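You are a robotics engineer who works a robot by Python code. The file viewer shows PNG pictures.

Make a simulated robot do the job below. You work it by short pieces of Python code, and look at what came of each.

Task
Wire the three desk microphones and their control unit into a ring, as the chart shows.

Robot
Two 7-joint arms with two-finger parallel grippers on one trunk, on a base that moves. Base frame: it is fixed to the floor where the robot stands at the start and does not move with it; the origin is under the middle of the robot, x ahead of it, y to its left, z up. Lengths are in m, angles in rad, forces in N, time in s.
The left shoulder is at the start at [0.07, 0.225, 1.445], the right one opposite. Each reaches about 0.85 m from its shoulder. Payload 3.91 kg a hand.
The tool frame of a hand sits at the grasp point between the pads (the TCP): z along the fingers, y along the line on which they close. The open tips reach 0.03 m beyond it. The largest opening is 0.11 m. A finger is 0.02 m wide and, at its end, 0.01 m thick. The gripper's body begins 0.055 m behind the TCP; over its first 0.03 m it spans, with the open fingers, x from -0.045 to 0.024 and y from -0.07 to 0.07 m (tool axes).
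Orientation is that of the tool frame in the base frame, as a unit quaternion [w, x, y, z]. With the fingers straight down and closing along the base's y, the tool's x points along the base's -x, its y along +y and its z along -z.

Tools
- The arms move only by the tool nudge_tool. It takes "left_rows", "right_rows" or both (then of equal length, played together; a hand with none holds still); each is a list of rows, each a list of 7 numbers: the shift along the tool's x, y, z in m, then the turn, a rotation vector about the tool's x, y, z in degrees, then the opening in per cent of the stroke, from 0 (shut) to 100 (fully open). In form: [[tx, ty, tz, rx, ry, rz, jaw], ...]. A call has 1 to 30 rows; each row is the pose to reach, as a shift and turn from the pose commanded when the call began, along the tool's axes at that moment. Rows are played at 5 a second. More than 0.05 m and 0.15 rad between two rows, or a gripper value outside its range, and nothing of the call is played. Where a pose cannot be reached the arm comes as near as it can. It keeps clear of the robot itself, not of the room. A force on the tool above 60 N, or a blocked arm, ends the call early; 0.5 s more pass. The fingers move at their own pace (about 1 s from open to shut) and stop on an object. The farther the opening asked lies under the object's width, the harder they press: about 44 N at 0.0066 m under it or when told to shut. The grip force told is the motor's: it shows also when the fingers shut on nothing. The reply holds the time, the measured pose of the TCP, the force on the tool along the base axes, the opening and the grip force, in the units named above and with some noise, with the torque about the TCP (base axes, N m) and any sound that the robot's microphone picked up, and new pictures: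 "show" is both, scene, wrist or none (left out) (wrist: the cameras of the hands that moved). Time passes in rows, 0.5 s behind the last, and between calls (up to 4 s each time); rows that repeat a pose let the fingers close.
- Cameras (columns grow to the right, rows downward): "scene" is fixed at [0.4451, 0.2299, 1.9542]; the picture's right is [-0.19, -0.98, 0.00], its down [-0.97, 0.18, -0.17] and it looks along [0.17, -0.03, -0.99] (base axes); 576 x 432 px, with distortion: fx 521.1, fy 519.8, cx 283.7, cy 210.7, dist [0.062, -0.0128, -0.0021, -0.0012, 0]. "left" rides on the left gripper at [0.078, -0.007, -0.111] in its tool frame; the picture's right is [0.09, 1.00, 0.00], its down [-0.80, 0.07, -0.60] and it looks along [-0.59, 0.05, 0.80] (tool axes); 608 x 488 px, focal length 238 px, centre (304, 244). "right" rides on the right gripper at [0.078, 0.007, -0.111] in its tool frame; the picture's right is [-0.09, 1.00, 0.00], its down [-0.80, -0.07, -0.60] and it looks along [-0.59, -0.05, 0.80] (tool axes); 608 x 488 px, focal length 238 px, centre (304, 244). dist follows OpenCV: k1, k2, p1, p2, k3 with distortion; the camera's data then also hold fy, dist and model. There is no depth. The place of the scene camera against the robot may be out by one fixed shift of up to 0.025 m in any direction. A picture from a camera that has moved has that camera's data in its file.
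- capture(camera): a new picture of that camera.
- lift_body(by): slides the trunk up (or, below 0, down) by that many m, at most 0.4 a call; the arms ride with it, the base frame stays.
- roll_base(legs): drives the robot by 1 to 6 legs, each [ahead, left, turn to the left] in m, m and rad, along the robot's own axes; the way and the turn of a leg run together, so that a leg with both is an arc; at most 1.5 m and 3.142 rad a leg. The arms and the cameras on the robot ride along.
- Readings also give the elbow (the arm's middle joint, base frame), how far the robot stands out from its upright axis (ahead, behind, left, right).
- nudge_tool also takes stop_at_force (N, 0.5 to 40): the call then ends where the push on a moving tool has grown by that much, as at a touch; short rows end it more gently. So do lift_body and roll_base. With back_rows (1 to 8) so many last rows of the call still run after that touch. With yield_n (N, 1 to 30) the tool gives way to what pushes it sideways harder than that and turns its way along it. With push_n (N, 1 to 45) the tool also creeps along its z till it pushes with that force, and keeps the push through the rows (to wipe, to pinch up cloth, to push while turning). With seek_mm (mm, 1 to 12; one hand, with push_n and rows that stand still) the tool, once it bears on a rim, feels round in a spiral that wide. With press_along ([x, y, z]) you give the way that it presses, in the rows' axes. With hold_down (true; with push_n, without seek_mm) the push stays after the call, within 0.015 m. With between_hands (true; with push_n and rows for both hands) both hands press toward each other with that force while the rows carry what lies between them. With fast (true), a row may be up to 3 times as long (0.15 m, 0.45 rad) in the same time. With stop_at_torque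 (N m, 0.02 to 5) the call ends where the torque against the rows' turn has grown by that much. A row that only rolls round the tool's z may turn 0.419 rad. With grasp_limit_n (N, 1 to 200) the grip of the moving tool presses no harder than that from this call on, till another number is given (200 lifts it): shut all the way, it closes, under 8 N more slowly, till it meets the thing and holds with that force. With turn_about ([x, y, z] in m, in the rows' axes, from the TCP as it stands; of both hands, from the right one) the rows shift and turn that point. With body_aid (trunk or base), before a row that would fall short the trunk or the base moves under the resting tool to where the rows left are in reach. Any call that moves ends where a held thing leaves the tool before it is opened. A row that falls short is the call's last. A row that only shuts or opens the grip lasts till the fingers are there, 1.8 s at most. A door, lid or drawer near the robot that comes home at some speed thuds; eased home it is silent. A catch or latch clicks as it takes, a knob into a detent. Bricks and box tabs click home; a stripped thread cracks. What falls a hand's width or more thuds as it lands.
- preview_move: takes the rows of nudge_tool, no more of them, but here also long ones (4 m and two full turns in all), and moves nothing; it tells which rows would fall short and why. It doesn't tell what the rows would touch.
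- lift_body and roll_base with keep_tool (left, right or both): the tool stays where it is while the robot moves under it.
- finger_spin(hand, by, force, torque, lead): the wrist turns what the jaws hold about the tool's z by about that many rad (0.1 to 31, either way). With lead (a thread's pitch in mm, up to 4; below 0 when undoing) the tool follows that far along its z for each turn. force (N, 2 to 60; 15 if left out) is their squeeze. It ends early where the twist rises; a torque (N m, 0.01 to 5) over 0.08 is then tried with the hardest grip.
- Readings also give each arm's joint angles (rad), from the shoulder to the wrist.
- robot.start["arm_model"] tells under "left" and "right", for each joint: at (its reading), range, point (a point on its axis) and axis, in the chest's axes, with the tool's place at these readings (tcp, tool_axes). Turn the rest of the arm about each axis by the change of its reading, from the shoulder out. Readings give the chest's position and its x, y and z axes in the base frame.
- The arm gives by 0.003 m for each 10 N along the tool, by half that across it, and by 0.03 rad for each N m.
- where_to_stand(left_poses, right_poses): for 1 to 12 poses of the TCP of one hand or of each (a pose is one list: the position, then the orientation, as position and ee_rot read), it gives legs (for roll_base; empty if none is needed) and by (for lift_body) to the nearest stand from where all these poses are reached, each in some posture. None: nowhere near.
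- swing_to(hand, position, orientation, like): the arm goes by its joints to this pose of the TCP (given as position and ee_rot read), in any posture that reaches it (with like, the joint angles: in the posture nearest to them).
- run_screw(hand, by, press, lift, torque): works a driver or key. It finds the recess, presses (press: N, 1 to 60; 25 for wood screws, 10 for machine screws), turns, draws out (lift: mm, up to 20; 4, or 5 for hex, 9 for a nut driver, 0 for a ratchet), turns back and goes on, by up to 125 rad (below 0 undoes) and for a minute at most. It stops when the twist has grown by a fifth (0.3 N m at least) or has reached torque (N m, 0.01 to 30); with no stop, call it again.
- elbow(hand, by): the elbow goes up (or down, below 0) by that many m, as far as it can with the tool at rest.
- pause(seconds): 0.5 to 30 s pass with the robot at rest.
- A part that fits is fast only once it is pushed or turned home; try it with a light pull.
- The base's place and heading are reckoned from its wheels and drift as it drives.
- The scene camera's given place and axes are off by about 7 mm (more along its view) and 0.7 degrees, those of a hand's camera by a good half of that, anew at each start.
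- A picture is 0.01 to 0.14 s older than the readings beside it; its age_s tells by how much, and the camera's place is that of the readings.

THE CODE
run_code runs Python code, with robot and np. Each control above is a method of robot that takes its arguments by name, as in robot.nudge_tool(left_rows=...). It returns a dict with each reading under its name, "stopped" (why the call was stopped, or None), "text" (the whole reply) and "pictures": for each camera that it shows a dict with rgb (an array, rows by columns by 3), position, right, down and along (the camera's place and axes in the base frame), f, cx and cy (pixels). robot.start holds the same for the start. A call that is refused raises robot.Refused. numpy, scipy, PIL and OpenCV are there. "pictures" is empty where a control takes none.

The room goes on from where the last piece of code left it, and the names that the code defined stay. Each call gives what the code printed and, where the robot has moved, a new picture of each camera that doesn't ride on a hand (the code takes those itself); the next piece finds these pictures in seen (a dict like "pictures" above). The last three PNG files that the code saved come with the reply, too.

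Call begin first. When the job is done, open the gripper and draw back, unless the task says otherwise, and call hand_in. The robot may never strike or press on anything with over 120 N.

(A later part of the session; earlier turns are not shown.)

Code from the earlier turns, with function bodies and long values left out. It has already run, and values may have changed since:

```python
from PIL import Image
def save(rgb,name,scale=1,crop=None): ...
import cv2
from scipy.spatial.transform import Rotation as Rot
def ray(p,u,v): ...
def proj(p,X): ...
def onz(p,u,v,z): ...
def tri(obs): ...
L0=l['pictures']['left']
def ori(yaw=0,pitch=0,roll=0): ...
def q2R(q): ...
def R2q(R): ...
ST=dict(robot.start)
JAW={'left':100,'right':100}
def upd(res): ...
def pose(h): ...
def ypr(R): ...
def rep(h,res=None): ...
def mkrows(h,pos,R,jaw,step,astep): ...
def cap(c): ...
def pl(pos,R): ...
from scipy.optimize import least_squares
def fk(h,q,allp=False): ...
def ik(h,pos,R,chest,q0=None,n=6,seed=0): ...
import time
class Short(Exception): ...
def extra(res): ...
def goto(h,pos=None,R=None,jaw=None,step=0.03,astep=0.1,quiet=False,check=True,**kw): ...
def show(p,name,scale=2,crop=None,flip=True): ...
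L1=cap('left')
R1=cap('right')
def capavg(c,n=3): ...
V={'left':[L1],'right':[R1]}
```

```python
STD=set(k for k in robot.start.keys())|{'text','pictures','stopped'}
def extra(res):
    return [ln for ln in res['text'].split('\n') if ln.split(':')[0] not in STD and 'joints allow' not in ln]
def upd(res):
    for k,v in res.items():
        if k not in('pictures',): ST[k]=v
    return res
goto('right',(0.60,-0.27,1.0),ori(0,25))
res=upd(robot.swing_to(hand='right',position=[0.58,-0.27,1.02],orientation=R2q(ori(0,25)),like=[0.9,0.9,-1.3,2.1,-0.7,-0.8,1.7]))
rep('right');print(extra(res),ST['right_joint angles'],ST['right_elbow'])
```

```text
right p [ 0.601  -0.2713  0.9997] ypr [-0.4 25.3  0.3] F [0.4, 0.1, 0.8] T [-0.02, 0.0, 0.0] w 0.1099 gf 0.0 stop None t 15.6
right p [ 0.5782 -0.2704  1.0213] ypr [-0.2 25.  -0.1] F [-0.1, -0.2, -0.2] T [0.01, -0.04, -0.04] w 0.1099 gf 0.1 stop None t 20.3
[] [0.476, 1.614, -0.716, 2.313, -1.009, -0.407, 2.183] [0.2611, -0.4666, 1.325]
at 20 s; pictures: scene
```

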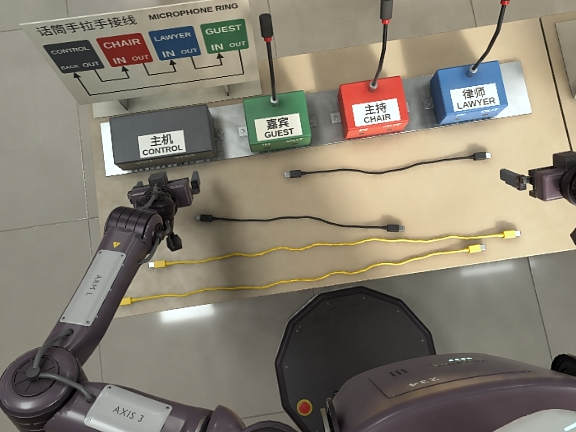

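```python
V['right'].append(capavg('right'))
goto('right',(0.715,-0.255,0.875),ori(0,30));V['right'].append(capavg('right'));print(ST['right_joint angles'])
goto('left',(0.715,0.19,0.875),ori(0,30));V['left'].append(capavg('left'));print(ST['left_joint angles'])
show(V['left'][-1],'l.png',4,(154,30,454,280));show(V['right'][-1],'r.png',4,(154,30,454,280))
```

```text
right p [ 0.7169 -0.2533  0.8757] ypr [ 0.3 29.9 -0.1] F [-0.1, 0.6, -0.1] T [0.02, 0.01, -0.03] w 0.1099 gf 0.2 stop None t 22.2
[0.476, 1.016, -0.857, 1.644, -0.684, -0.611, 1.592]
left p [0.712  0.1901 0.8739] ypr [-0.2 30.1 -0.2] F [-0.2, 0.0, -1.3] T [0.01, 0.0, 0.01] w 0.1103 gf 0.0 stop None t 25.2
[1.206, 0.648, -1.787, 1.646, -0.749, -0.723, 2.321]
at 25 s; pictures: scene, l.png, r.png
```

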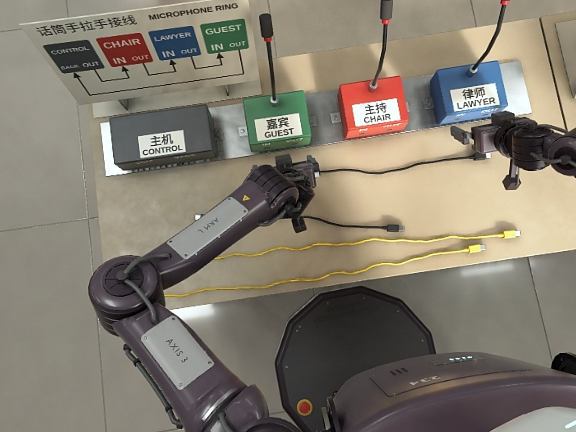

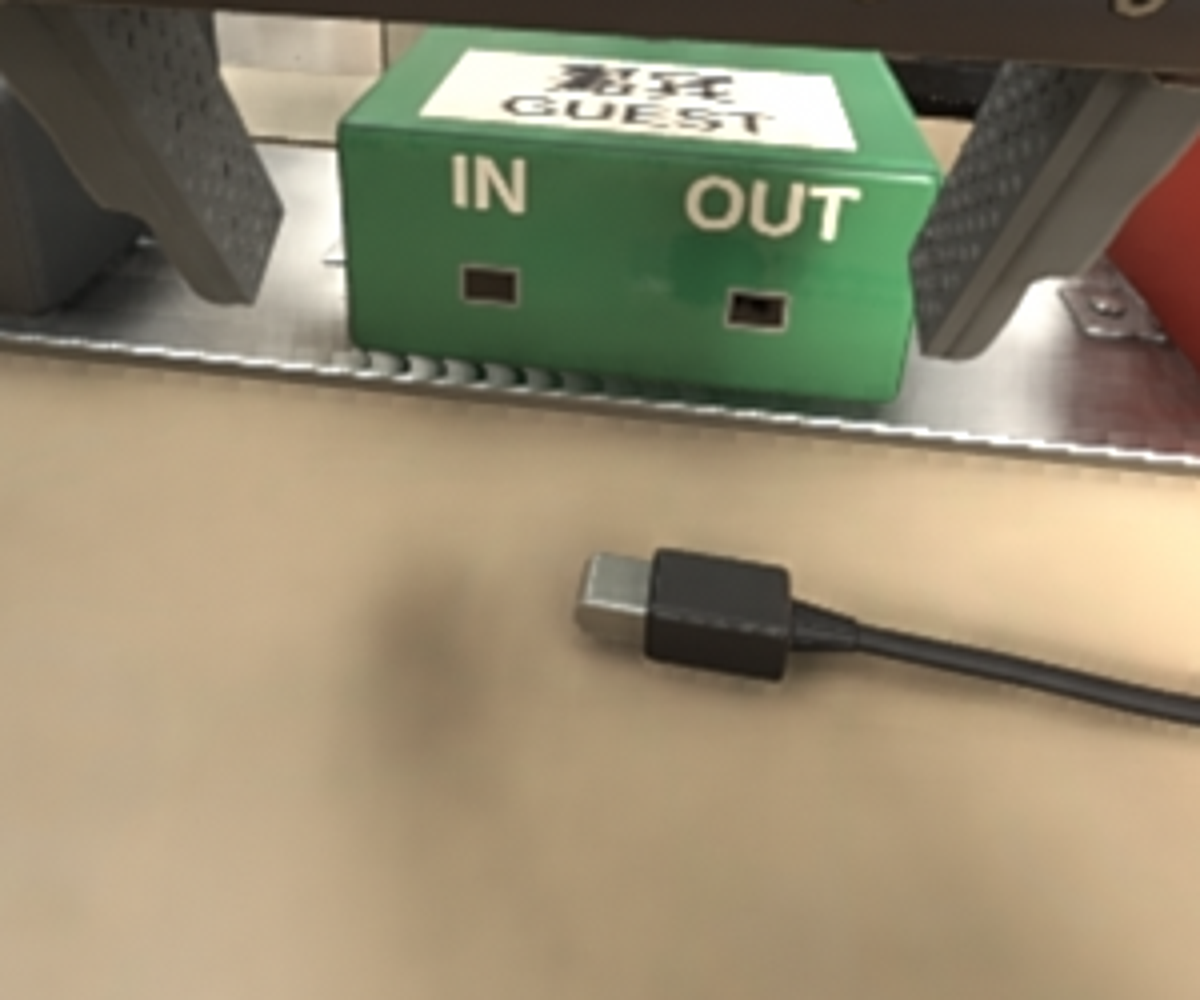

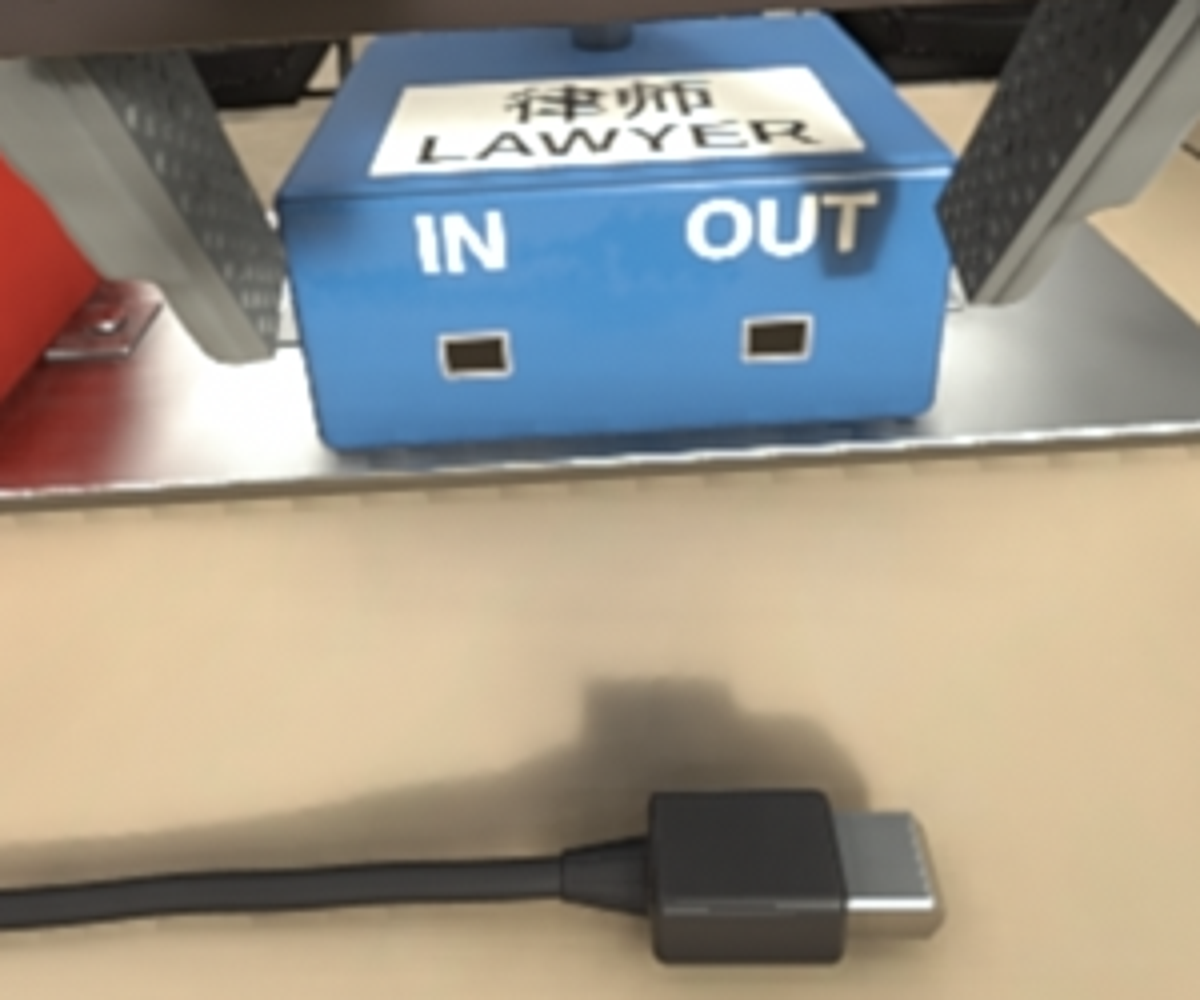

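```python
def settle(t=0.5): upd(robot.pause(seconds=t))
for p,o in [((0.70,0.33,0.91),(30,25,0)),((0.70,0.30,0.91),(-35,25,0)),((0.72,0.30,0.91),(0,0,0)),((0.68,0.30,0.90),(0,45,0)),((0.70,0.33,0.92),(0,25,20)),((0.70,0.28,0.92),(0,25,-20)),((0.70,0.12,0.91),(-20,20,0)),((0.68,0.2,0.92),(-65,15,0))]:
    goto('left',p,ori(*o),check=False,quiet=True);settle();V['left'].append(capavg('left'));rep('left');print(ST['left_joint angles'])
goto('left',(0.62,0.36,0.97),ori(0,20))
for p,o in [((0.70,-0.18,0.91),(-30,25,0)),((0.70,-0.17,0.91),(35,25,0)),((0.72,-0.15,0.91),(0,0,0)),((0.68,-0.15,0.90),(0,45,0)),((0.70,-0.18,0.92),(0,25,-20)),((0.70,-0.13,0.92),(0,25,20)),((0.71,-0.04,0.88),(0,25,0)),((0.70,0.02,0.91),(20,20,0)),((0.68,-0.1,0.92),(65,15,0))]:
    goto('right',p,ori(*o),check=False,quiet=True);settle();V['right'].append(capavg('right'));rep('right');print(ST['right_joint angles'])
goto('right',(0.62,-0.25,0.97),ori(0,20))
```

```text
left p [0.7    0.3299 0.9098] ypr [29.6 24.9  0.3] F [-0.1, 0.0, 0.2] T [0.03, 0.04, 0.0] w 0.1103 gf 0.1 stop None t 27.4
[1.218, 0.878, -1.627, 1.688, -1.122, -0.677, 2.796]
left p [0.7005 0.2999 0.9127] ypr [-34.6  25.3  -0.1] F [0.0, -0.2, 0.5] T [-0.02, -0.01, 0.01] w 0.1103 gf 0.0 stop None t 30.7
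[1.278, 1.051, -1.744, 1.721, -0.714, -0.199, 1.51]
left p [0.7206 0.299  0.909 ] ypr [-0.2 -0.1 -0. ] F [-0.7, 0.1, 0.3] T [-0.02, 0.01, -0.01] w 0.1103 gf 0.0 stop None t 33.2
[1.34, 0.654, -1.677, 1.271, -1.278, -0.105, 2.171]
left p [0.6797 0.303  0.9   ] ypr [ 0.1 44.9 -0. ] F [0.1, -0.1, -0.2] T [0.01, 0.02, -0.01] w 0.1103 gf 0.1 stop None t 35.8
[1.133, 1.105, -1.934, 1.937, -0.024, -0.799, 1.747]
left p [0.6995 0.3282 0.9187] ypr [-0.1 25.3 20.2] F [0.2, -0.7, -0.6] T [-0.02, 0.01, -0.02] w 0.1103 gf 0.0 stop None t 37.7
[1.227, 0.836, -1.658, 1.717, -1.176, -0.831, 2.29]
left p [0.6995 0.2817 0.9199] ypr [  0.2  24.9 -20. ] F [-0.1, 0.1, 0.0] T [-0.04, -0.02, -0.01] w 0.1103 gf 0.1 stop None t 40.3
[1.087, 1.096, -1.545, 1.78, -0.639, -0.246, 2.121]
left p [0.7018 0.1155 0.9113] ypr [-19.8  19.8  -0.3] F [-0.6, 0.0, 0.1] T [-0.01, -0.02, 0.0] w 0.1103 gf 0.1 stop None t 42.6
[1.237, 0.499, -1.634, 1.58, -1.04, -0.504, 2.157]
left p [0.6792 0.2007 0.9199] ypr [-65.2  15.1   0.1] F [0.3, -0.9, 0.9] T [0.01, -0.03, 0.03] w 0.1103 gf 0.1 stop None t 45.2
[1.36, 0.747, -1.742, 1.635, -1.005, -0.105, 1.265]
left p [0.6201 0.3632 0.9699] ypr [ 0.2 20.3  0.2] F [-0.7, 0.0, 0.6] T [0.01, 0.0, 0.01] w 0.1103 gf 0.1 stop None t 48.0
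right p [ 0.7015 -0.1787  0.91  ] ypr [-29.8  25.2   0. ] F [-0.7, -0.3, 0.6] T [-0.01, -0.02, 0.03] w 0.1099 gf 0.0 stop None t 50.2
[0.543, 0.646, -0.679, 1.63, -1.356, -1.134, 2.464]
right p [ 0.7    -0.1714  0.91  ] ypr [34.7 25.2  0. ] F [0.7, 0.6, 0.5] T [0.0, -0.01, 0.01] w 0.1099 gf 0.0 stop None t 53.4
[0.574, 0.929, -0.801, 1.681, -1.025, -0.443, 1.248]
right p [ 0.7196 -0.1494  0.9112] ypr [-0.1 -0.3  0.2] F [-0.4, 0.0, 0.0] T [0.03, -0.01, 0.0] w 0.1099 gf 0.0 stop None t 55.8
[1.114, 0.585, -1.265, 1.21, -1.468, -0.36, 2.121]
right p [ 0.6794 -0.1497  0.8991] ypr [ 0.2 45.2 -0.1] F [0.0, -0.1, -0.6] T [-0.01, -0.02, -0.02] w 0.1099 gf 0.1 stop None t 58.5
[0.873, 1.059, -1.637, 1.948, -0.04, -0.888, 1.634]
right p [ 0.7013 -0.1798  0.9193] ypr [  0.   25.  -20.2] F [0.1, 0.6, -0.5] T [0.02, 0.0, 0.0] w 0.1099 gf 0.1 stop None t 60.5
[0.913, 0.745, -1.218, 1.672, -1.377, -1.028, 2.238]
right p [ 0.6985 -0.1313  0.9198] ypr [ 0.1 25.1 20.2] F [-1.3, -0.2, 0.1] T [-0.02, -0.02, -0.03] w 0.1099 gf 0.1 stop None t 62.9
[0.716, 1.0, -1.065, 1.785, -0.799, -0.393, 2.026]
right p [ 0.7094 -0.0386  0.8801] ypr [-0.  24.8  0. ] F [0.4, 0.5, -0.2] T [-0.01, 0.01, 0.0] w 0.1099 gf 0.1 stop None t 64.8
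[0.845, 0.553, -1.229, 1.559, -1.016, -0.89, 2.128]
right p [0.701  0.0211 0.911 ] ypr [20. 20. -0.] F [-0.4, -0.1, 0.4] T [-0.01, 0.0, -0.01] w 0.1099 gf 0.0 stop None t 66.7
[0.93, 0.435, -1.208, 1.52, -1.206, -0.754, 1.967]
right p [ 0.6789 -0.1016  0.919 ] ypr [64.8 14.7  0. ] F [0.8, -0.4, 0.4] T [-0.02, 0.03, -0.05] w 0.1099 gf 0.1 stop None t 69.2
[1.0, 0.782, -1.234, 1.599, -1.244, -0.286, 1.093]
right p [ 0.6214 -0.2509  0.9699] ypr [ 0.2 20.1  0.1] F [0.0, -0.8, -0.2] T [-0.01, 0.01, -0.01] w 0.1099 gf 0.1 stop None t 72.6
at 73 s; pictures: scene
```

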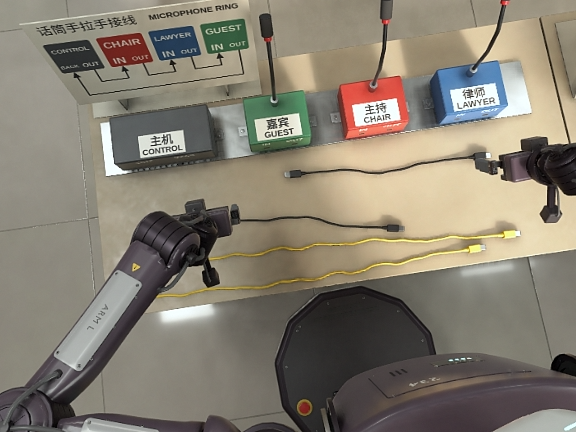

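```python
SK={'K_OUT':[0.785,0.487,0.808],'K_BACK':[0.783,0.398,0.808],'G_IN':[0.780,0.222,0.808],'G_OUT':[0.779,0.155,0.808],'C_IN':[0.776,-0.001,0.808],'C_OUT':[0.775,-0.069,0.808],'L_IN':[0.772,-0.225,0.808],'L_OUT':[0.771,-0.292,0.808]}
SK={k:np.array(v) for k,v in SK.items()}
def projN(p,X):
    d=X-p['position'];z=d@p['along']
    return np.stack([p['cx']+p['f']*(d@p['right'])/z,p['cy']+p['f']*(d@p['down'])/z],-1),z
def rect(p,C,ax,ay,hw,hh,res=0.00025):
    xs=np.arange(-hw,hw+1e-9,res);ys=np.arange(-hh,hh+1e-9,res)
    X=np.array(C)+xs[None,:,None]*np.array(ax)+ys[:,None,None]*np.array(ay)
    uv,z=projN(p,X)
    return cv2.remap(np.asarray(p['rgb'],np.float32),(uv[...,0]-PXO).astype(np.float32),(uv[...,1]-PXO).astype(np.float32),cv2.INTER_CUBIC)
PXO=0.5
def sheet(h,f=lambda p:p):
    rows=[]
    for p in V[h]:
        rows.append(np.hstack([np.pad(rect(f(p),SK[k],(0,-1,0),(0,0,-1),0.018,0.012),((1,1),(1,1),(0,0))) for k in SK]))
    return np.clip(np.vstack(rows),0,255)
save(sheet('left'),'l.png');save(sheet('right'),'r.png')
```

```text
at 73 s; pictures: l.png, r.png
```

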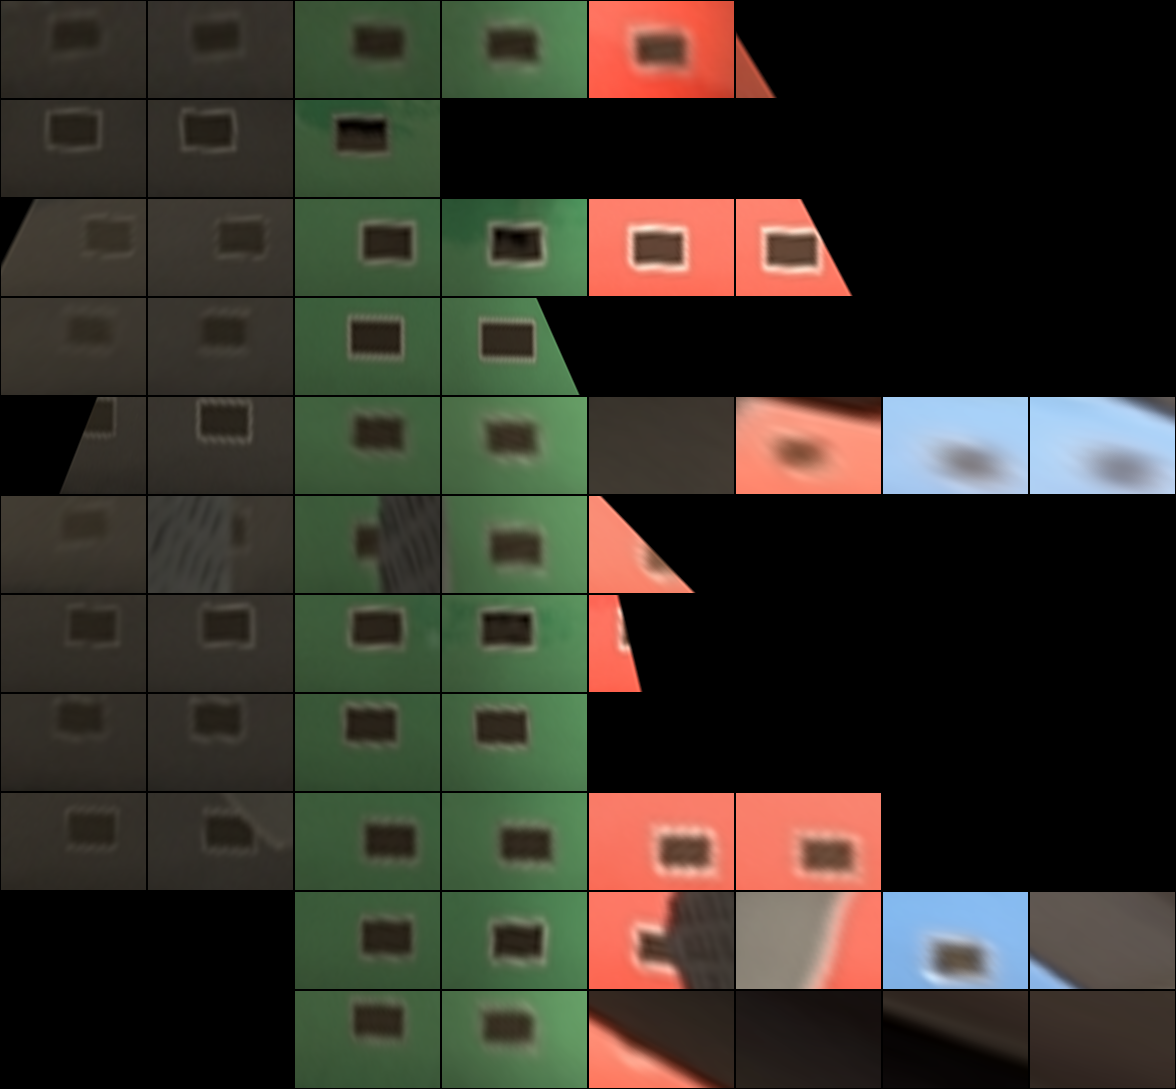

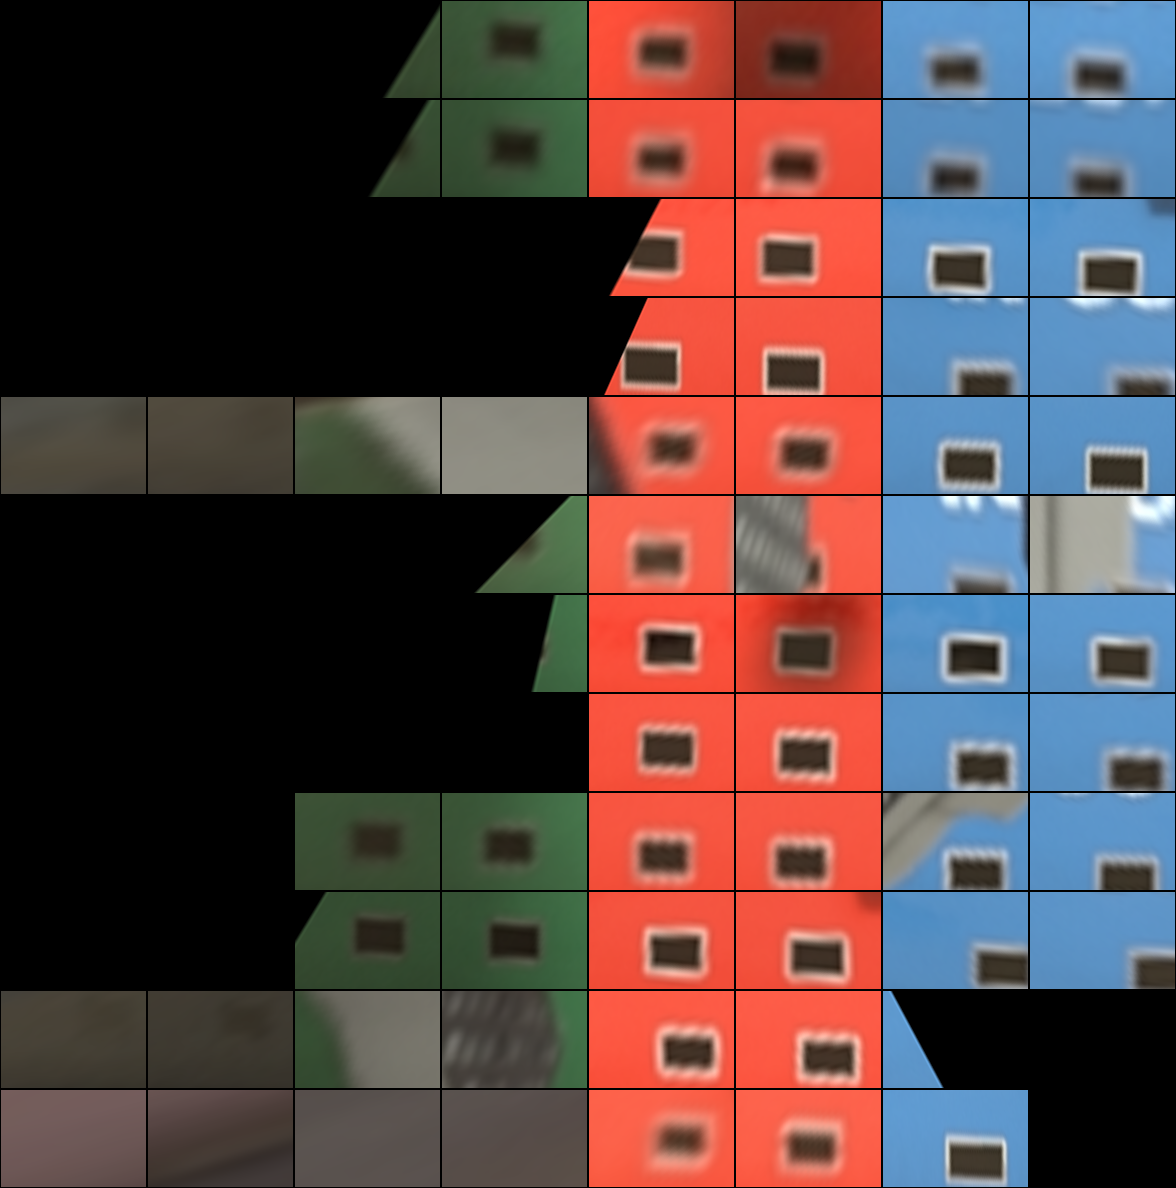

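```python
KEYS=list(SK)
valid={'left':[[0,1,2,3,4],[0,1,2],[0,1,2,3,4],[0,1,2,3],[1,2,3],[0,3],[0,1,2,3],[0,1,2,3],[0,2,3,4,5],[2,3,6],[2,3]],
'right':[[3,4,5,6,7],[3,4,5,6,7],[5,6,7],[4,5,6,7],[4,5,6,7],[4,6],[4,5,6,7],[4,5,6,7],[2,3,4,5,6,7],[2,3,4,5,6,7],[4,5],[4,5,6]]}
def find_socket(p,C,hw=0.024,hh=0.02,res=0.0002):
    im=rect(p,C,(0,-1,0),(0,0,-1),hw,hh,res).max(2)
    T=np.ones((int(0.014/res)+1,int(0.019/res)+1),np.float32)
    cy,cx=T.shape[0]//2,T.shape[1]//2;a,b=int(0.004/res),int(0.0064/res)
    T=np.ones((2*cy+1,2*cx+1),np.float32);T[cy-a:cy+a+1,cx-b:cx+b+1]=0
    T=cv2.GaussianBlur(T,(0,0),3)
    m=cv2.matchTemplate(im.astype(np.float32),T,cv2.TM_CCOEFF_NORMED)
    j,i=np.unravel_index(m.argmax(),m.shape)
    X=np.array(C)+np.array([0,-1,0])*((i+cx)*res-hw)+np.array([0,0,-1])*((j+cy)*res-hh)
    return projN(p,X)[0],float(m.max())
OBS=[]
for h in V:
    for vi,p in enumerate(V[h]):
        for k in valid[h][vi]:
            uv,sc=find_socket(p,SK[KEYS[k]]+np.array([0,0,-0.003 if k>5 else 0]))
            if sc>0.7: OBS.append((h,vi,k,uv))
            else: print('low',h,vi,k,sc)
def Rcam(p): return np.stack([p['right'],p['down'],p['along']],1)
def corr(p,m):
    q=dict(p);Rc=Rcam(p)
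    q['position']=p['position']+Rc@m[:3];R2=Rc@Rot.from_rotvec(m[3:6]).as_matrix()
    q['right'],q['down'],q['along']=R2.T
    if len(m)>6: q['f']=p['f']*(1+m[6])
    return q
def resid(x):
    M={'left':x[:6],'right':x[6:12]};P=x[12:].reshape(-1,3);r=[]
    cs={(h,vi):corr(V[h][vi],M[h]) for h in V for vi in range(len(V[h]))}
    for h,vi,k,uv in OBS: r+=list(projN(cs[h,vi],P[k])[0]-uv)
    return np.r_[r,x[:3]/0.004*.5,x[3:6]/0.007*.5,x[6:9]/0.004*.5,x[9:12]/0.007*.5]
x0=np.r_[np.zeros(12),np.concatenate([SK[k] for k in KEYS])]
so=least_squares(resid,x0,loss='soft_l1',f_scale=0.7,x_scale=0.001)
print(so.x[:12].reshape(2,6));print(so.x[12:].reshape(-1,3))
rr=resid(so.x)[:2*len(OBS)].reshape(-1,2);print('rms',np.sqrt((rr**2).mean()))
for h in V:
    for vi in range(len(V[h])):
        e=[rr[i] for i,o in enumerate(OBS) if o[0]==h and o[1]==vi];print(h,vi,np.round(np.mean(e,0),2),np.round(np.std(e,0),2))
```

```text
low left 1 0 0.5821076035499573
low left 1 1 0.5969496965408325
low left 4 1 0.6004597544670105
low left 6 1 0.6749480366706848
[[-0.0019  0.0019 -0.0053 -0.0095 -0.0015  0.0052]
 [ 0.0037  0.0044  0.0022  0.0029 -0.002  -0.0019]]
[[ 0.7909  0.4879  0.8136]
 [ 0.788   0.3984  0.8132]
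 [ 0.7806  0.2164  0.8135]
 [ 0.7788  0.1529  0.8132]
 [ 0.7738 -0.0035  0.8123]
 [ 0.7713 -0.0678  0.8124]
 [ 0.767  -0.2242  0.8112]
 [ 0.7647 -0.2885  0.8114]]
rms 0.543133119171999
left 0 [0.13 0.  ] [0.15 0.12]
left 1 [-0.44  0.16] [0. 0.]
left 2 [0.25 0.35] [0.48 0.15]
left 3 [-0.53 -0.07] [0.75 0.14]
left 4 [ 0.38 -0.46] [0.01 0.1 ]
left 5 [ 0.18 -0.18] [0.02 0.03]
left 6 [-0.05 -0.8 ] [0.22 0.1 ]
left 7 [ 0.31 -0.39] [0.22 0.09]
left 8 [0.05 0.89] [0.78 0.25]
left 9 [-0.22  0.25] [0.17 0.08]
left 10 [-1.51 -0.33] [0.14 0.09]
right 0 [-0.4  -0.53] [0.35 0.19]
right 1 [0.01 0.44] [0.36 0.19]
right 2 [ 0.31 -0.09] [0.36 0.2 ]
right 3 [0.1  0.61] [0.77 0.13]
right 4 [ 0.42 -0.47] [0.12 0.28]
right 5 [-1.   -0.95] [0.59 0.51]
right 6 [-0.1  -0.47] [0.07 0.13]
right 7 [0.55 0.06] [0.14 0.24]
right 8 [ 0.47 -0.21] [0.19 0.25]
right 9 [-0.68  0.34] [0.34 0.11]
right 10 [0.22 0.3 ] [0.24 0.05]
right 11 [-0.35  0.37] [0.01 0.01]
at 73 s; pictures: none, as the robot has not moved
```

```python
MNT={'left':so.x[:6].copy(),'right':so.x[6:12].copy()}
for i,k in enumerate(KEYS): SK[k]=so.x[12:].reshape(-1,3)[i].copy()
YAW=-1.93
def cc(p,h=None): return corr(p,MNT[h or p['cam']])
def intool(p):
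    P,R=p['tcp'];q=dict(p);q['position']=R.T@(p['position']-P)
    for k in('right','down','along'): q[k]=R.T@p[k]
    return q
def onplane(p,u,v,n,d):
    o,r_=ray(p,u,v);n=np.array(n,float);return o+r_*(d-o@n)/(r_@n)
def unflip(x,y,scale,crop): return crop[2]-x/scale,crop[3]-y/scale
pt=intool(cc(V['left'][2]));print(pt['position'])
cr=(154,30,454,280)
for (x,y),s_ in [((252,303),1),((284,210),1),((921,352),-1),((908,258),-1)]:
    print(onplane(pt,*unflip(x,y,4,cr),(0,1,0),s_*0.055))
pt=intool(cc(V['right'][2]));print(pt['position'])
for (x,y),s_ in [((274,355),1),((288,262),1),((970,300),-1),((937,207),-1)]:
    print(onplane(pt,*unflip(x,y,4,cr),(0,1,0),s_*0.055))
# top views of b1r in the right views
ims=[]
for vi in [0,1,2,3,5,7]:
    ims.append(rect(cc(V['right'][vi],'right'),(0.675,-0.262,0.795),(0,-1,0),(-1,0,0),0.04,0.03,0.0002))
save(np.clip(np.vstack([np.hstack(ims[:3]),np.hstack(ims[3:])]),0,255),'r.png')
```

```text
[ 0.0787 -0.01   -0.1158]
[0.0087 0.055  0.0285]
[-0.0102  0.055   0.0288]
[ 0.0103 -0.055   0.0249]
[-0.0071 -0.055   0.0254]
[ 0.0745  0.0102 -0.1086]
[0.0087 0.055  0.0299]
[-0.0086  0.055   0.0314]
[ 0.0098 -0.055   0.0286]
[-0.0078 -0.055   0.0285]
at 73 s; pictures: r.png
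```

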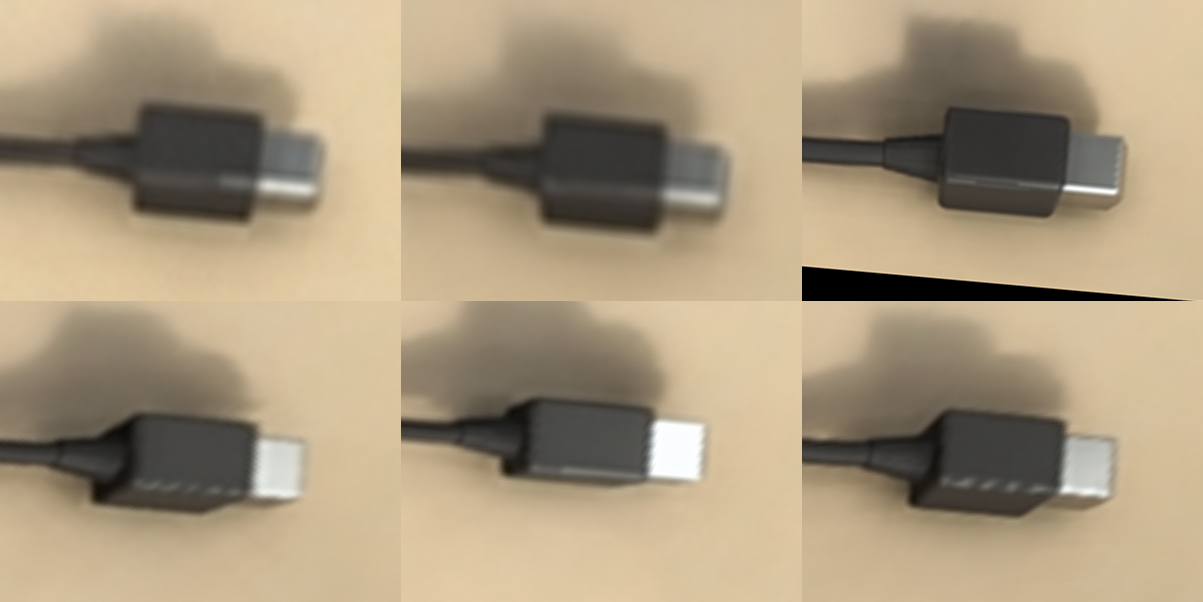

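```python
def fine(h,pos,R,tol=0.0006,n=3,**kw):
    for i in range(n):
        goto(h,pos,R,quiet=True,**kw)
        if np.linalg.norm(pose(h)[0]-pos)<tol and Rot.from_matrix(pose(h)[1].T@R).magnitude()<0.006: break
    rep(h)
def shift(h,d,step=0.002,**kw):
    Rc=pose(h)[1];t=Rc.T@np.array(d,float);n=int(min(30,max(1,np.ceil(np.linalg.norm(t)/step))))
    res=upd(robot.nudge_tool(**{h+'_rows':[[*map(float,t*i/n),0,0,0,JAW[h]] for i in range(1,n+1)]},**kw))
    rep(h);ex=extra(res)
    if ex: print('  >>',ex)
    return res
for h,xy in [('left',(0.71,0.29)),('right',(0.62,-0.2))]:
    goto(h,(*xy,0.88),ori(0,10),jaw=35)
    fine(h,(*xy,0.826),ori(0,10))
    shift(h,(0,0,-0.025),step=0.001,stop_at_force=3)
    settle();rep(h)
    goto(h,(*xy,0.88),ori(0,10))
```

```text
left p [0.709  0.2891 0.8795] ypr [-0.1  9.9  0.1] F [0.1, 0.1, -0.2] T [0.01, -0.03, 0.04] w 0.0384 gf 0.1 stop None t 74.1
left p [0.7114 0.2899 0.8256] ypr [-0.  10.1  0. ] F [0.1, -0.5, -0.7] T [0.02, 0.0, -0.01] w 0.0384 gf 0.1 stop None t 75.9
left p [0.7107 0.2893 0.8104] ypr [-0.  10.1  0. ] F [-0.6, 0.5, 0.4] T [-0.02, -0.01, -0.01] w 0.0384 gf 0.0 stop stopped in row 18 (left hand): the force on the tool changed by as much as was asked; the commanded pose now lies on the row's line, as far along as the tool got t 80.1
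  >> ["stopped in row 18 (left hand): the force on the tool changed by as much as was asked; the commanded pose now lies on the row's line, as far along as the tool got"]
left p [0.7107 0.2894 0.8105] ypr [-0.  10.1  0. ] F [-0.5, 0.3, 0.0] T [-0.01, 0.0, -0.02] w 0.0384 gf 0.0 stop None t 80.6
left p [0.71   0.2886 0.8815] ypr [-0.  10.  -0.3] F [0.9, -0.6, 0.0] T [-0.02, 0.0, -0.02] w 0.0384 gf 0.0 stop None t 81.5
right p [ 0.6186 -0.1985  0.8802] ypr [ 0.3 10.1 -0. ] F [-0.2, -0.4, -0.5] T [-0.01, 0.02, -0.03] w 0.0387 gf 0.2 stop None t 83.0
right p [ 0.6205 -0.1994  0.8235] ypr [ 0.3  9.5 -0. ] F [-0.6, -0.5, -0.1] T [0.04, 0.01, 0.02] w 0.0387 gf 0.1 stop None t 84.9
right p [ 0.6196 -0.2003  0.8119] ypr [ 0.2  9.5 -0. ] F [-0.6, 0.3, 0.3] T [0.04, 0.01, 0.03] w 0.0387 gf 0.0 stop stopped in row 17 (right hand): the force on the tool changed by as much as was asked; the commanded pose now lies on the row's line, as far along as the tool got t 88.8
  >> ["stopped in row 17 (right hand): the force on the tool changed by as much as was asked; the commanded pose now lies on the row's line, as far along as the tool got"]
right p [ 0.6196 -0.2003  0.8118] ypr [ 0.3  9.5 -0. ] F [0.5, 0.6, -0.4] T [0.03, 0.0, 0.03] w 0.0387 gf 0.0 stop None t 89.3
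right p [ 0.6194 -0.2008  0.8822] ypr [-0.1 10.   0.1] F [0.4, 0.2, 0.2] T [0.02, -0.02, 0.01] w 0.0387 gf 0.1 stop None t 90.2
at 90 s; pictures: scene
```

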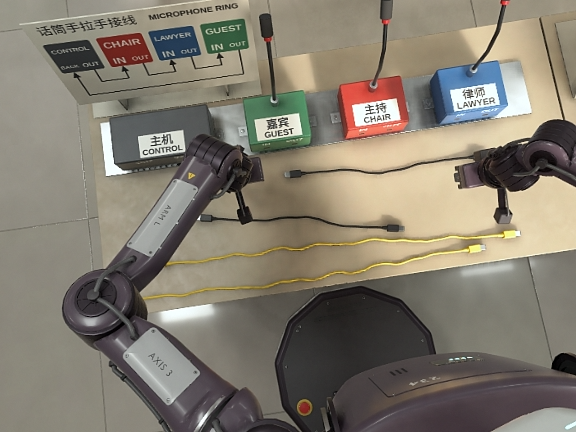

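```python
from scipy.optimize import minimize
from scipy.ndimage import map_coordinates, gaussian_filter
ZT=0.780
DIM=dict(L=0.024,W=0.016,H=0.012,l=0.012,w=0.012,h=0.007)
# plug frame: origin centre of the body, x to the tip, z up
def boxes(D): return [(np.array([-D['L']/2,-D['W']/2,-D['H']/2]),np.array([D['L']/2,D['W']/2,D['H']/2])),(np.array([D['L']/2,-D['w']/2,-D['h']/2]),np.array([D['L']/2+D['l'],D['w']/2,D['h']/2]))]
def hit(o,X,lo,hi):
    d=X-o;d=np.where(np.abs(d)<1e-12,1e-12,d)
    t1=(lo-o)/d;t2=(hi-o)/d
    tn=np.minimum(t1,t2).max(-1);tf=np.maximum(t1,t2).min(-1)
    return (tn<tf)&(tn<0.999)&(tf>0)
def edges(p,c,R,D,n=9,occ=()):
    o=R.T@(p['position']-c);B=boxes(D);P=[];T=[];S=[]
    for bi,(lo,hi) in enumerate(B):
        for ax in range(3):
            a,b=[i for i in range(3) if i!=ax]
            for sa in(0,1):
                for sb in(0,1):
                    fa=(o[a]>hi[a]) if sa else (o[a]<lo[a]);fb=(o[b]>hi[b]) if sb else (o[b]<lo[b])
                    if not(fa or fb): continue
                    for t in np.linspace(.15,.85,n):
                        x=np.zeros(3);x[ax]=lo[ax]+t*(hi[ax]-lo[ax]);x[a]=(lo,hi)[sa][a];x[b]=(lo,hi)[sb][b]
                        P.append(x);T.append(np.eye(3)[ax]);S.append((fa!=fb) or (bi==1 and abs(x[0]-lo[0])<1e-9))
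    P=np.array(P);T=np.array(T);S=np.array(S);ok=np.ones(len(P),bool)
    for lo,hi in B: ok&=~hit(o,P,lo+2e-4,hi-2e-4)
    ok&=~hit(o,P,np.array([-D['L']/2-0.06,-.004,-.004]),np.array([-D['L']/2,.004,.004]))
    return P[ok]@R.T+c,T[ok]@R.T,S[ok]
def grads(p,sig):
    key=('g',sig)
    if key not in p:
        im=np.sqrt(np.asarray(p['rgb'],float)/255)
        p[key]=[(gaussian_filter(im[...,k],sig,order=(0,1)),gaussian_filter(im[...,k],sig,order=(1,0))) for k in range(3)]
    return p[key]
def escore(p,c,R,D,sig):
    P,T,S=edges(p,c,R,D,5);uv,_=projN(p,P);uv2,_=projN(p,P+T*1e-4);t=uv2-uv;t/=np.linalg.norm(t,axis=1)[:,None]+1e-12
    co=[uv[:,1]-PXO,uv[:,0]-PXO];g=0
    for gx,gy in grads(p,sig): g=g+(map_coordinates(gx,co,order=1)*t[:,1]-map_coordinates(gy,co,order=1)*t[:,0])**2
    g=g**0.35
    return g[S].sum()/60+0.0*g[~S].sum()/60
def overlay(p,c,R,D=None,scale=8,half=36,flip=True,extraP=()):
    D=D or DIM
    u0=np.round(projN(p,c+R[:,0]*0.005)[0]).astype(int)-half
    im=Image.fromarray(np.clip(p['rgb'],0,255).astype('uint8')).crop((u0[0],u0[1],u0[0]+2*half,u0[1]+2*half)).resize((2*half*scale,)*2,Image.BICUBIC)
    a=np.array(im);P,T,S=edges(p,c,R,D)
    for uv,s_ in zip(projN(p,P)[0],S): cv2.circle(a,tuple(int(v) for v in (uv-u0)*scale),1,(255,0,0) if s_ else (0,160,255),-1)
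    for X in extraP: cv2.circle(a,tuple(int(v) for v in (projN(p,np.array(X))[0]-u0)*scale),2,(0,255,0),-1)
    return a[::-1,::-1] if flip else a
def Rz(d): return Rot.from_euler('z',d,degrees=True).as_matrix()
vs=[cc(V['right'][i],'right') for i in [2,3,5,7,0,6]]
def unp(x):
    D=dict(zip('LWHlwh',x[:6]/1000));return D,[(np.array([x[7+2*i]/1000,x[8+2*i]/1000,ZT+D['H']/2]),Rz(x[6])) for i in range(len(vs))]
x=np.r_[24,16,12,12,12,7,-95,[674.5,-262.]*len(vs)]
def f(x,sig):
    D,ps=unp(x);return -sum(escore(p,c,R,D,sig) for p,(c,R) in zip(vs,ps))
t0=time.time()
for i in range(len(vs)):
    D,ps=unp(x)
    o=minimize(lambda y:-escore(vs[i],np.array([y[0]/1000,y[1]/1000,ZT+.006]),Rz(-95),D,1.2),x[7+2*i:9+2*i],method='Nelder-Mead',options=dict(initial_simplex=x[7+2*i:9+2*i]+np.array([[0,0],[1.5,0],[0,1.5]]),xatol=.05));x[7+2*i:9+2*i]=o.x
for it in range(3):
    for j in range(len(x)):
        c_=[];ds=np.array([-.6,-.3,-.1,0,.1,.3,.6])
        for d in ds:
            y=x.copy();y[j]+=d;c_.append(f(y,0.7))
        x[j]+=ds[np.argmin(c_)]
print(x,time.time()-t0)
D,ps=unp(x);ims=[overlay(p,c,R,D,6) for p,(c,R) in zip(vs,ps)]
save(np.vstack([np.hstack(ims[:3]),np.hstack(ims[3:])]),'r.png')
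```

```text
[  24.7      15.4      11.9      11.4      11.3       8.      -95.
  676.977  -262.9253  675.3248 -263.077   677.9356 -261.5636  676.4319
 -263.8707  678.1394 -262.319   677.6997 -264.0906] 10.142220973968506
at 90 s; pictures: r.png
```

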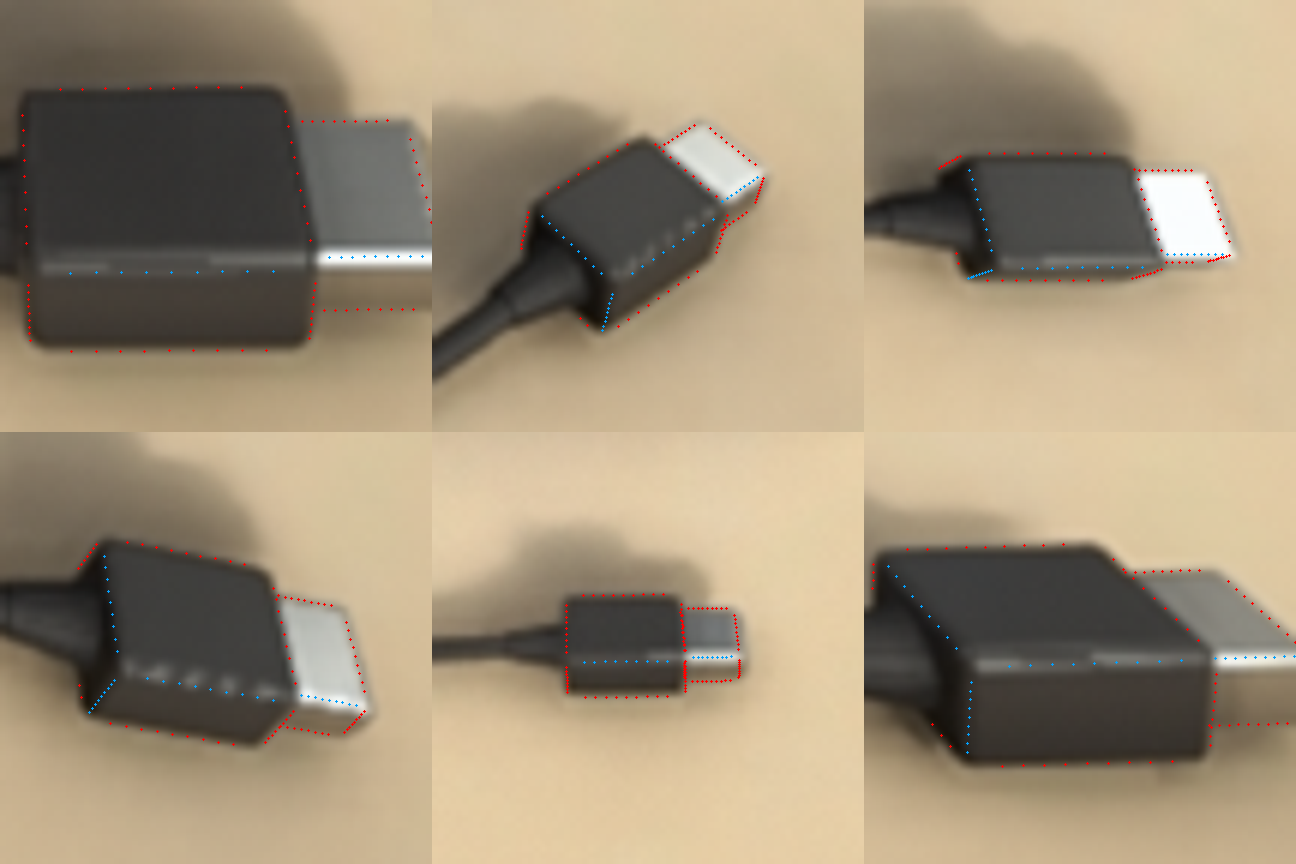

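```python
DIM=dict(L=0.0248,W=0.0156,H=0.012,l=0.012,w=0.0115,h=0.008)
PITCH=10;ZG={'left':0.8118,'right':0.8130}
def grasp_pose(h,c,yaw,back=0.002,pitch=None):
    R=ori(yaw,PITCH if pitch is None else pitch);d=Rz(yaw)[:,0]
    p=np.array(c,float)-d*back-0.03*R[:,2];p[2]=ZG[h]
    return p,R
def preview(h,poses):
    pc,Rc=pose(h);rows=[]
    for p,R in poses:
        rows.append([*map(float,Rc.T@(np.array(p)-pc)),*map(float,np.degrees(Rot.from_matrix(Rc.T@R).as_rotvec())),JAW[h]])
    print(robot.preview_move(**{h+'_rows':rows})['text'])
up=np.array([0,0,1.])
g,Rg=grasp_pose('right',(0.677,-0.263,0),-95)
preview('right',[(g+up*.06,ori(-50,10)),(g+up*.06,Rg),(g,Rg),(g+up*.03,Rg),((0.70,-0.23,0.845),ori(-50,10)),((0.72,-0.223,0.84),ori(-2,10)),((0.75,-0.224,0.84),ori(-2,10))])
print(ST['right_joint angles'],ST['chest position'])
ch=np.array(ST['chest position'])
for o in ik('right',g,Rg,ch,n=6): print(round(o[0],3),round(o[1],2),np.round(o[2],2),fk('right',o[2],True)[2][3]+ch)
```

```text
right hand would fall short: row 2, 3, 4, 5 (row 2: joint 5, 7 at its end (1 is at the shoulder); short by 0.002 m and 0.524 rad; another posture of the arm reaches the last pose; with body_aid the robot looks for a place from which the rows are in reach)
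[0.766, 1.009, -1.15, 1.798, -1.201, -0.553, 2.15] [0.1827, 0.0593, 1.3181]
0.0 0.46 [ 0.21  0.14 -0.1   1.32  0.51 -1.54  1.21] [ 0.3295 -0.2061  1.0319]
0.0 0.46 [ 0.19  0.15 -0.08  1.34  0.32 -1.55  1.38] [ 0.3245 -0.2107  1.0312]
0.002 0.44 [ 0.29  0.07 -0.12  1.21  1.02 -1.49  0.73] [ 0.3538 -0.1847  1.0378]
0.0 0.41 [ 1.29  0.65 -1.99  1.2  -1.06 -0.14 -2.45] [ 0.4857 -0.3328  1.2414]
0.955 0.0 [-1.15  2.57  0.19  1.75 -0.36  0.06 -2.03] [ 0.487  -0.3264  1.4046]
1.488 0.0 [ 1.02  0.31 -2.57  0.03  1.47  2.01 -0.29] [ 0.4855 -0.2479  1.1537]
at 90 s; pictures: scene
```

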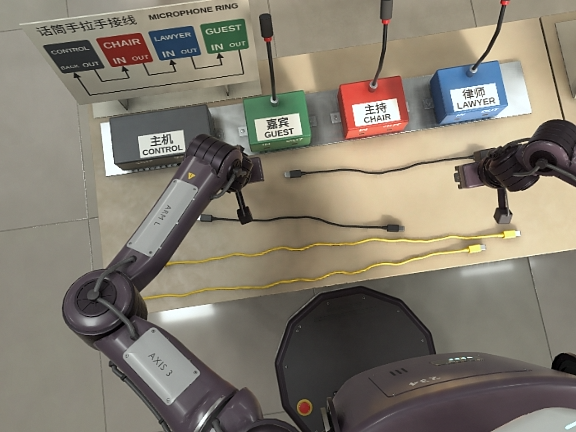

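```python
goto('right',(0.56,-0.24,1.02),ori(20,20))
goto('left',(0.62,0.15,0.97),ori(-60,10))
res=upd(robot.roll_base(legs=[[0.0,-0.25,0.0]]));print(extra(res),ST['robot x, y, heading'],ST['chest position']);rep('left');rep('right')
g,Rg=grasp_pose('left',(0.677,-0.263,0),-95)
preview('left',[(g+up*.06,Rg),(g,Rg),(g+up*.03,Rg),((0.70,-0.23,0.845),ori(-50,10)),((0.72,-0.223,0.84),ori(-2,10)),((0.75,-0.224,0.84),ori(-2,10))])
```

```text
right p [ 0.5583 -0.2402  1.0176] ypr [19.9 20.4 -0.2] F [-0.4, -0.3, -0.5] T [0.0, -0.02, 0.0] w 0.0387 gf 0.0 stop None t 92.5
left p [0.6209 0.1508 0.9684] ypr [-60.    9.7   0. ] F [-0.1, 0.4, 0.2] T [-0.01, -0.02, 0.02] w 0.0384 gf 0.1 stop None t 95.1
[] [0.1752, -0.1918, 0.008] [0.1819, -0.1931, 1.3165]
left p [ 0.6213 -0.098   0.9689] ypr [-59.7   9.8   0. ] F [0.3, -0.5, -1.2] T [0.01, 0.0, 0.02] w 0.0384 gf 0.0 stop None t 97.5
right p [ 0.5607 -0.4894  1.0178] ypr [19.9 20.4 -0.2] F [0.7, -0.6, 0.8] T [0.01, -0.02, -0.01] w 0.0387 gf 0.0 stop None t 97.5
every row is in reach
at 98 s; pictures: scene
```

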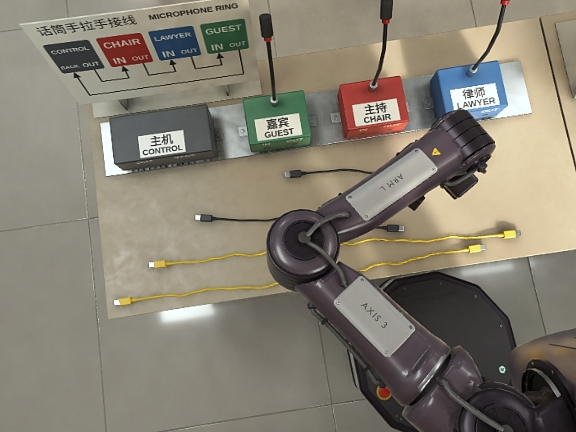

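```python
def loc_sockets(ps,keys,thr=0.65):
    out={}
    for k in keys:
        ob=[]
        for p in ps:
            uv,sc=find_socket(p,SK[k],0.02,0.016)
            if sc>thr: ob.append((p,*uv))
            else: print('  low',k,round(sc,2))
        if len(ob)>=2:
            X,e=tri(ob);out[k]=X;print(k,X,'d',X-SK[k],np.round(e,4))
    return out
def look(h,pos,R,jaw=None):
    goto(h,pos,R,jaw=jaw,quiet=True);settle();return cc(capavg(h))
ps=[look('left',(0.69,-0.17,0.90),ori(-15,30),100),look('left',(0.715,-0.255,0.875),ori(-2,30)),look('left',(0.735,-0.255,0.895),ori(-2,10)),look('left',(0.70,-0.30,0.90),ori(10,25))]
o=loc_sockets(ps,['L_IN','L_OUT','C_OUT'])
a=rect(ps[1],SK['L_IN']+[0,-0.032,0.01],(0.0337,-1,0)*np.array([-1,1,1]),(0,0,-1),0.08,0.05,0.0002);save(np.clip(a,0,255),'r.png')
g,Rg=grasp_pose('left',(0.677,-0.263,0),-95)
P=look('left',g+up*.06,Rg,45);rep('left');print(ST['left_joint angles'])
show(P,'l.png',2)
```

```text
L_IN [ 0.7655 -0.2202  0.8133] d [-0.0015  0.0039  0.0021] [0.0005 0.0008 0.0002 0.0005]
  low L_OUT 0.46
L_OUT [ 0.763  -0.2842  0.8133] d [-0.0017  0.0044  0.0019] [0.0007 0.0003 0.0004]
C_OUT [ 0.7701 -0.0648  0.814 ] d [-0.0012  0.003   0.0016] [0.0003 0.0007 0.0004 0.0004]
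left p [ 0.6775 -0.2545  0.8741] ypr [-95.   10.2   0. ] F [0.1, 0.2, -0.5] T [0.02, 0.0, -0.01] w 0.05 gf 0.0 stop None t 110.3
[1.311, 0.01, -1.815, 1.051, -1.082, -0.005, 0.951]
at 110 s; pictures: scene, r.png, l.png
```

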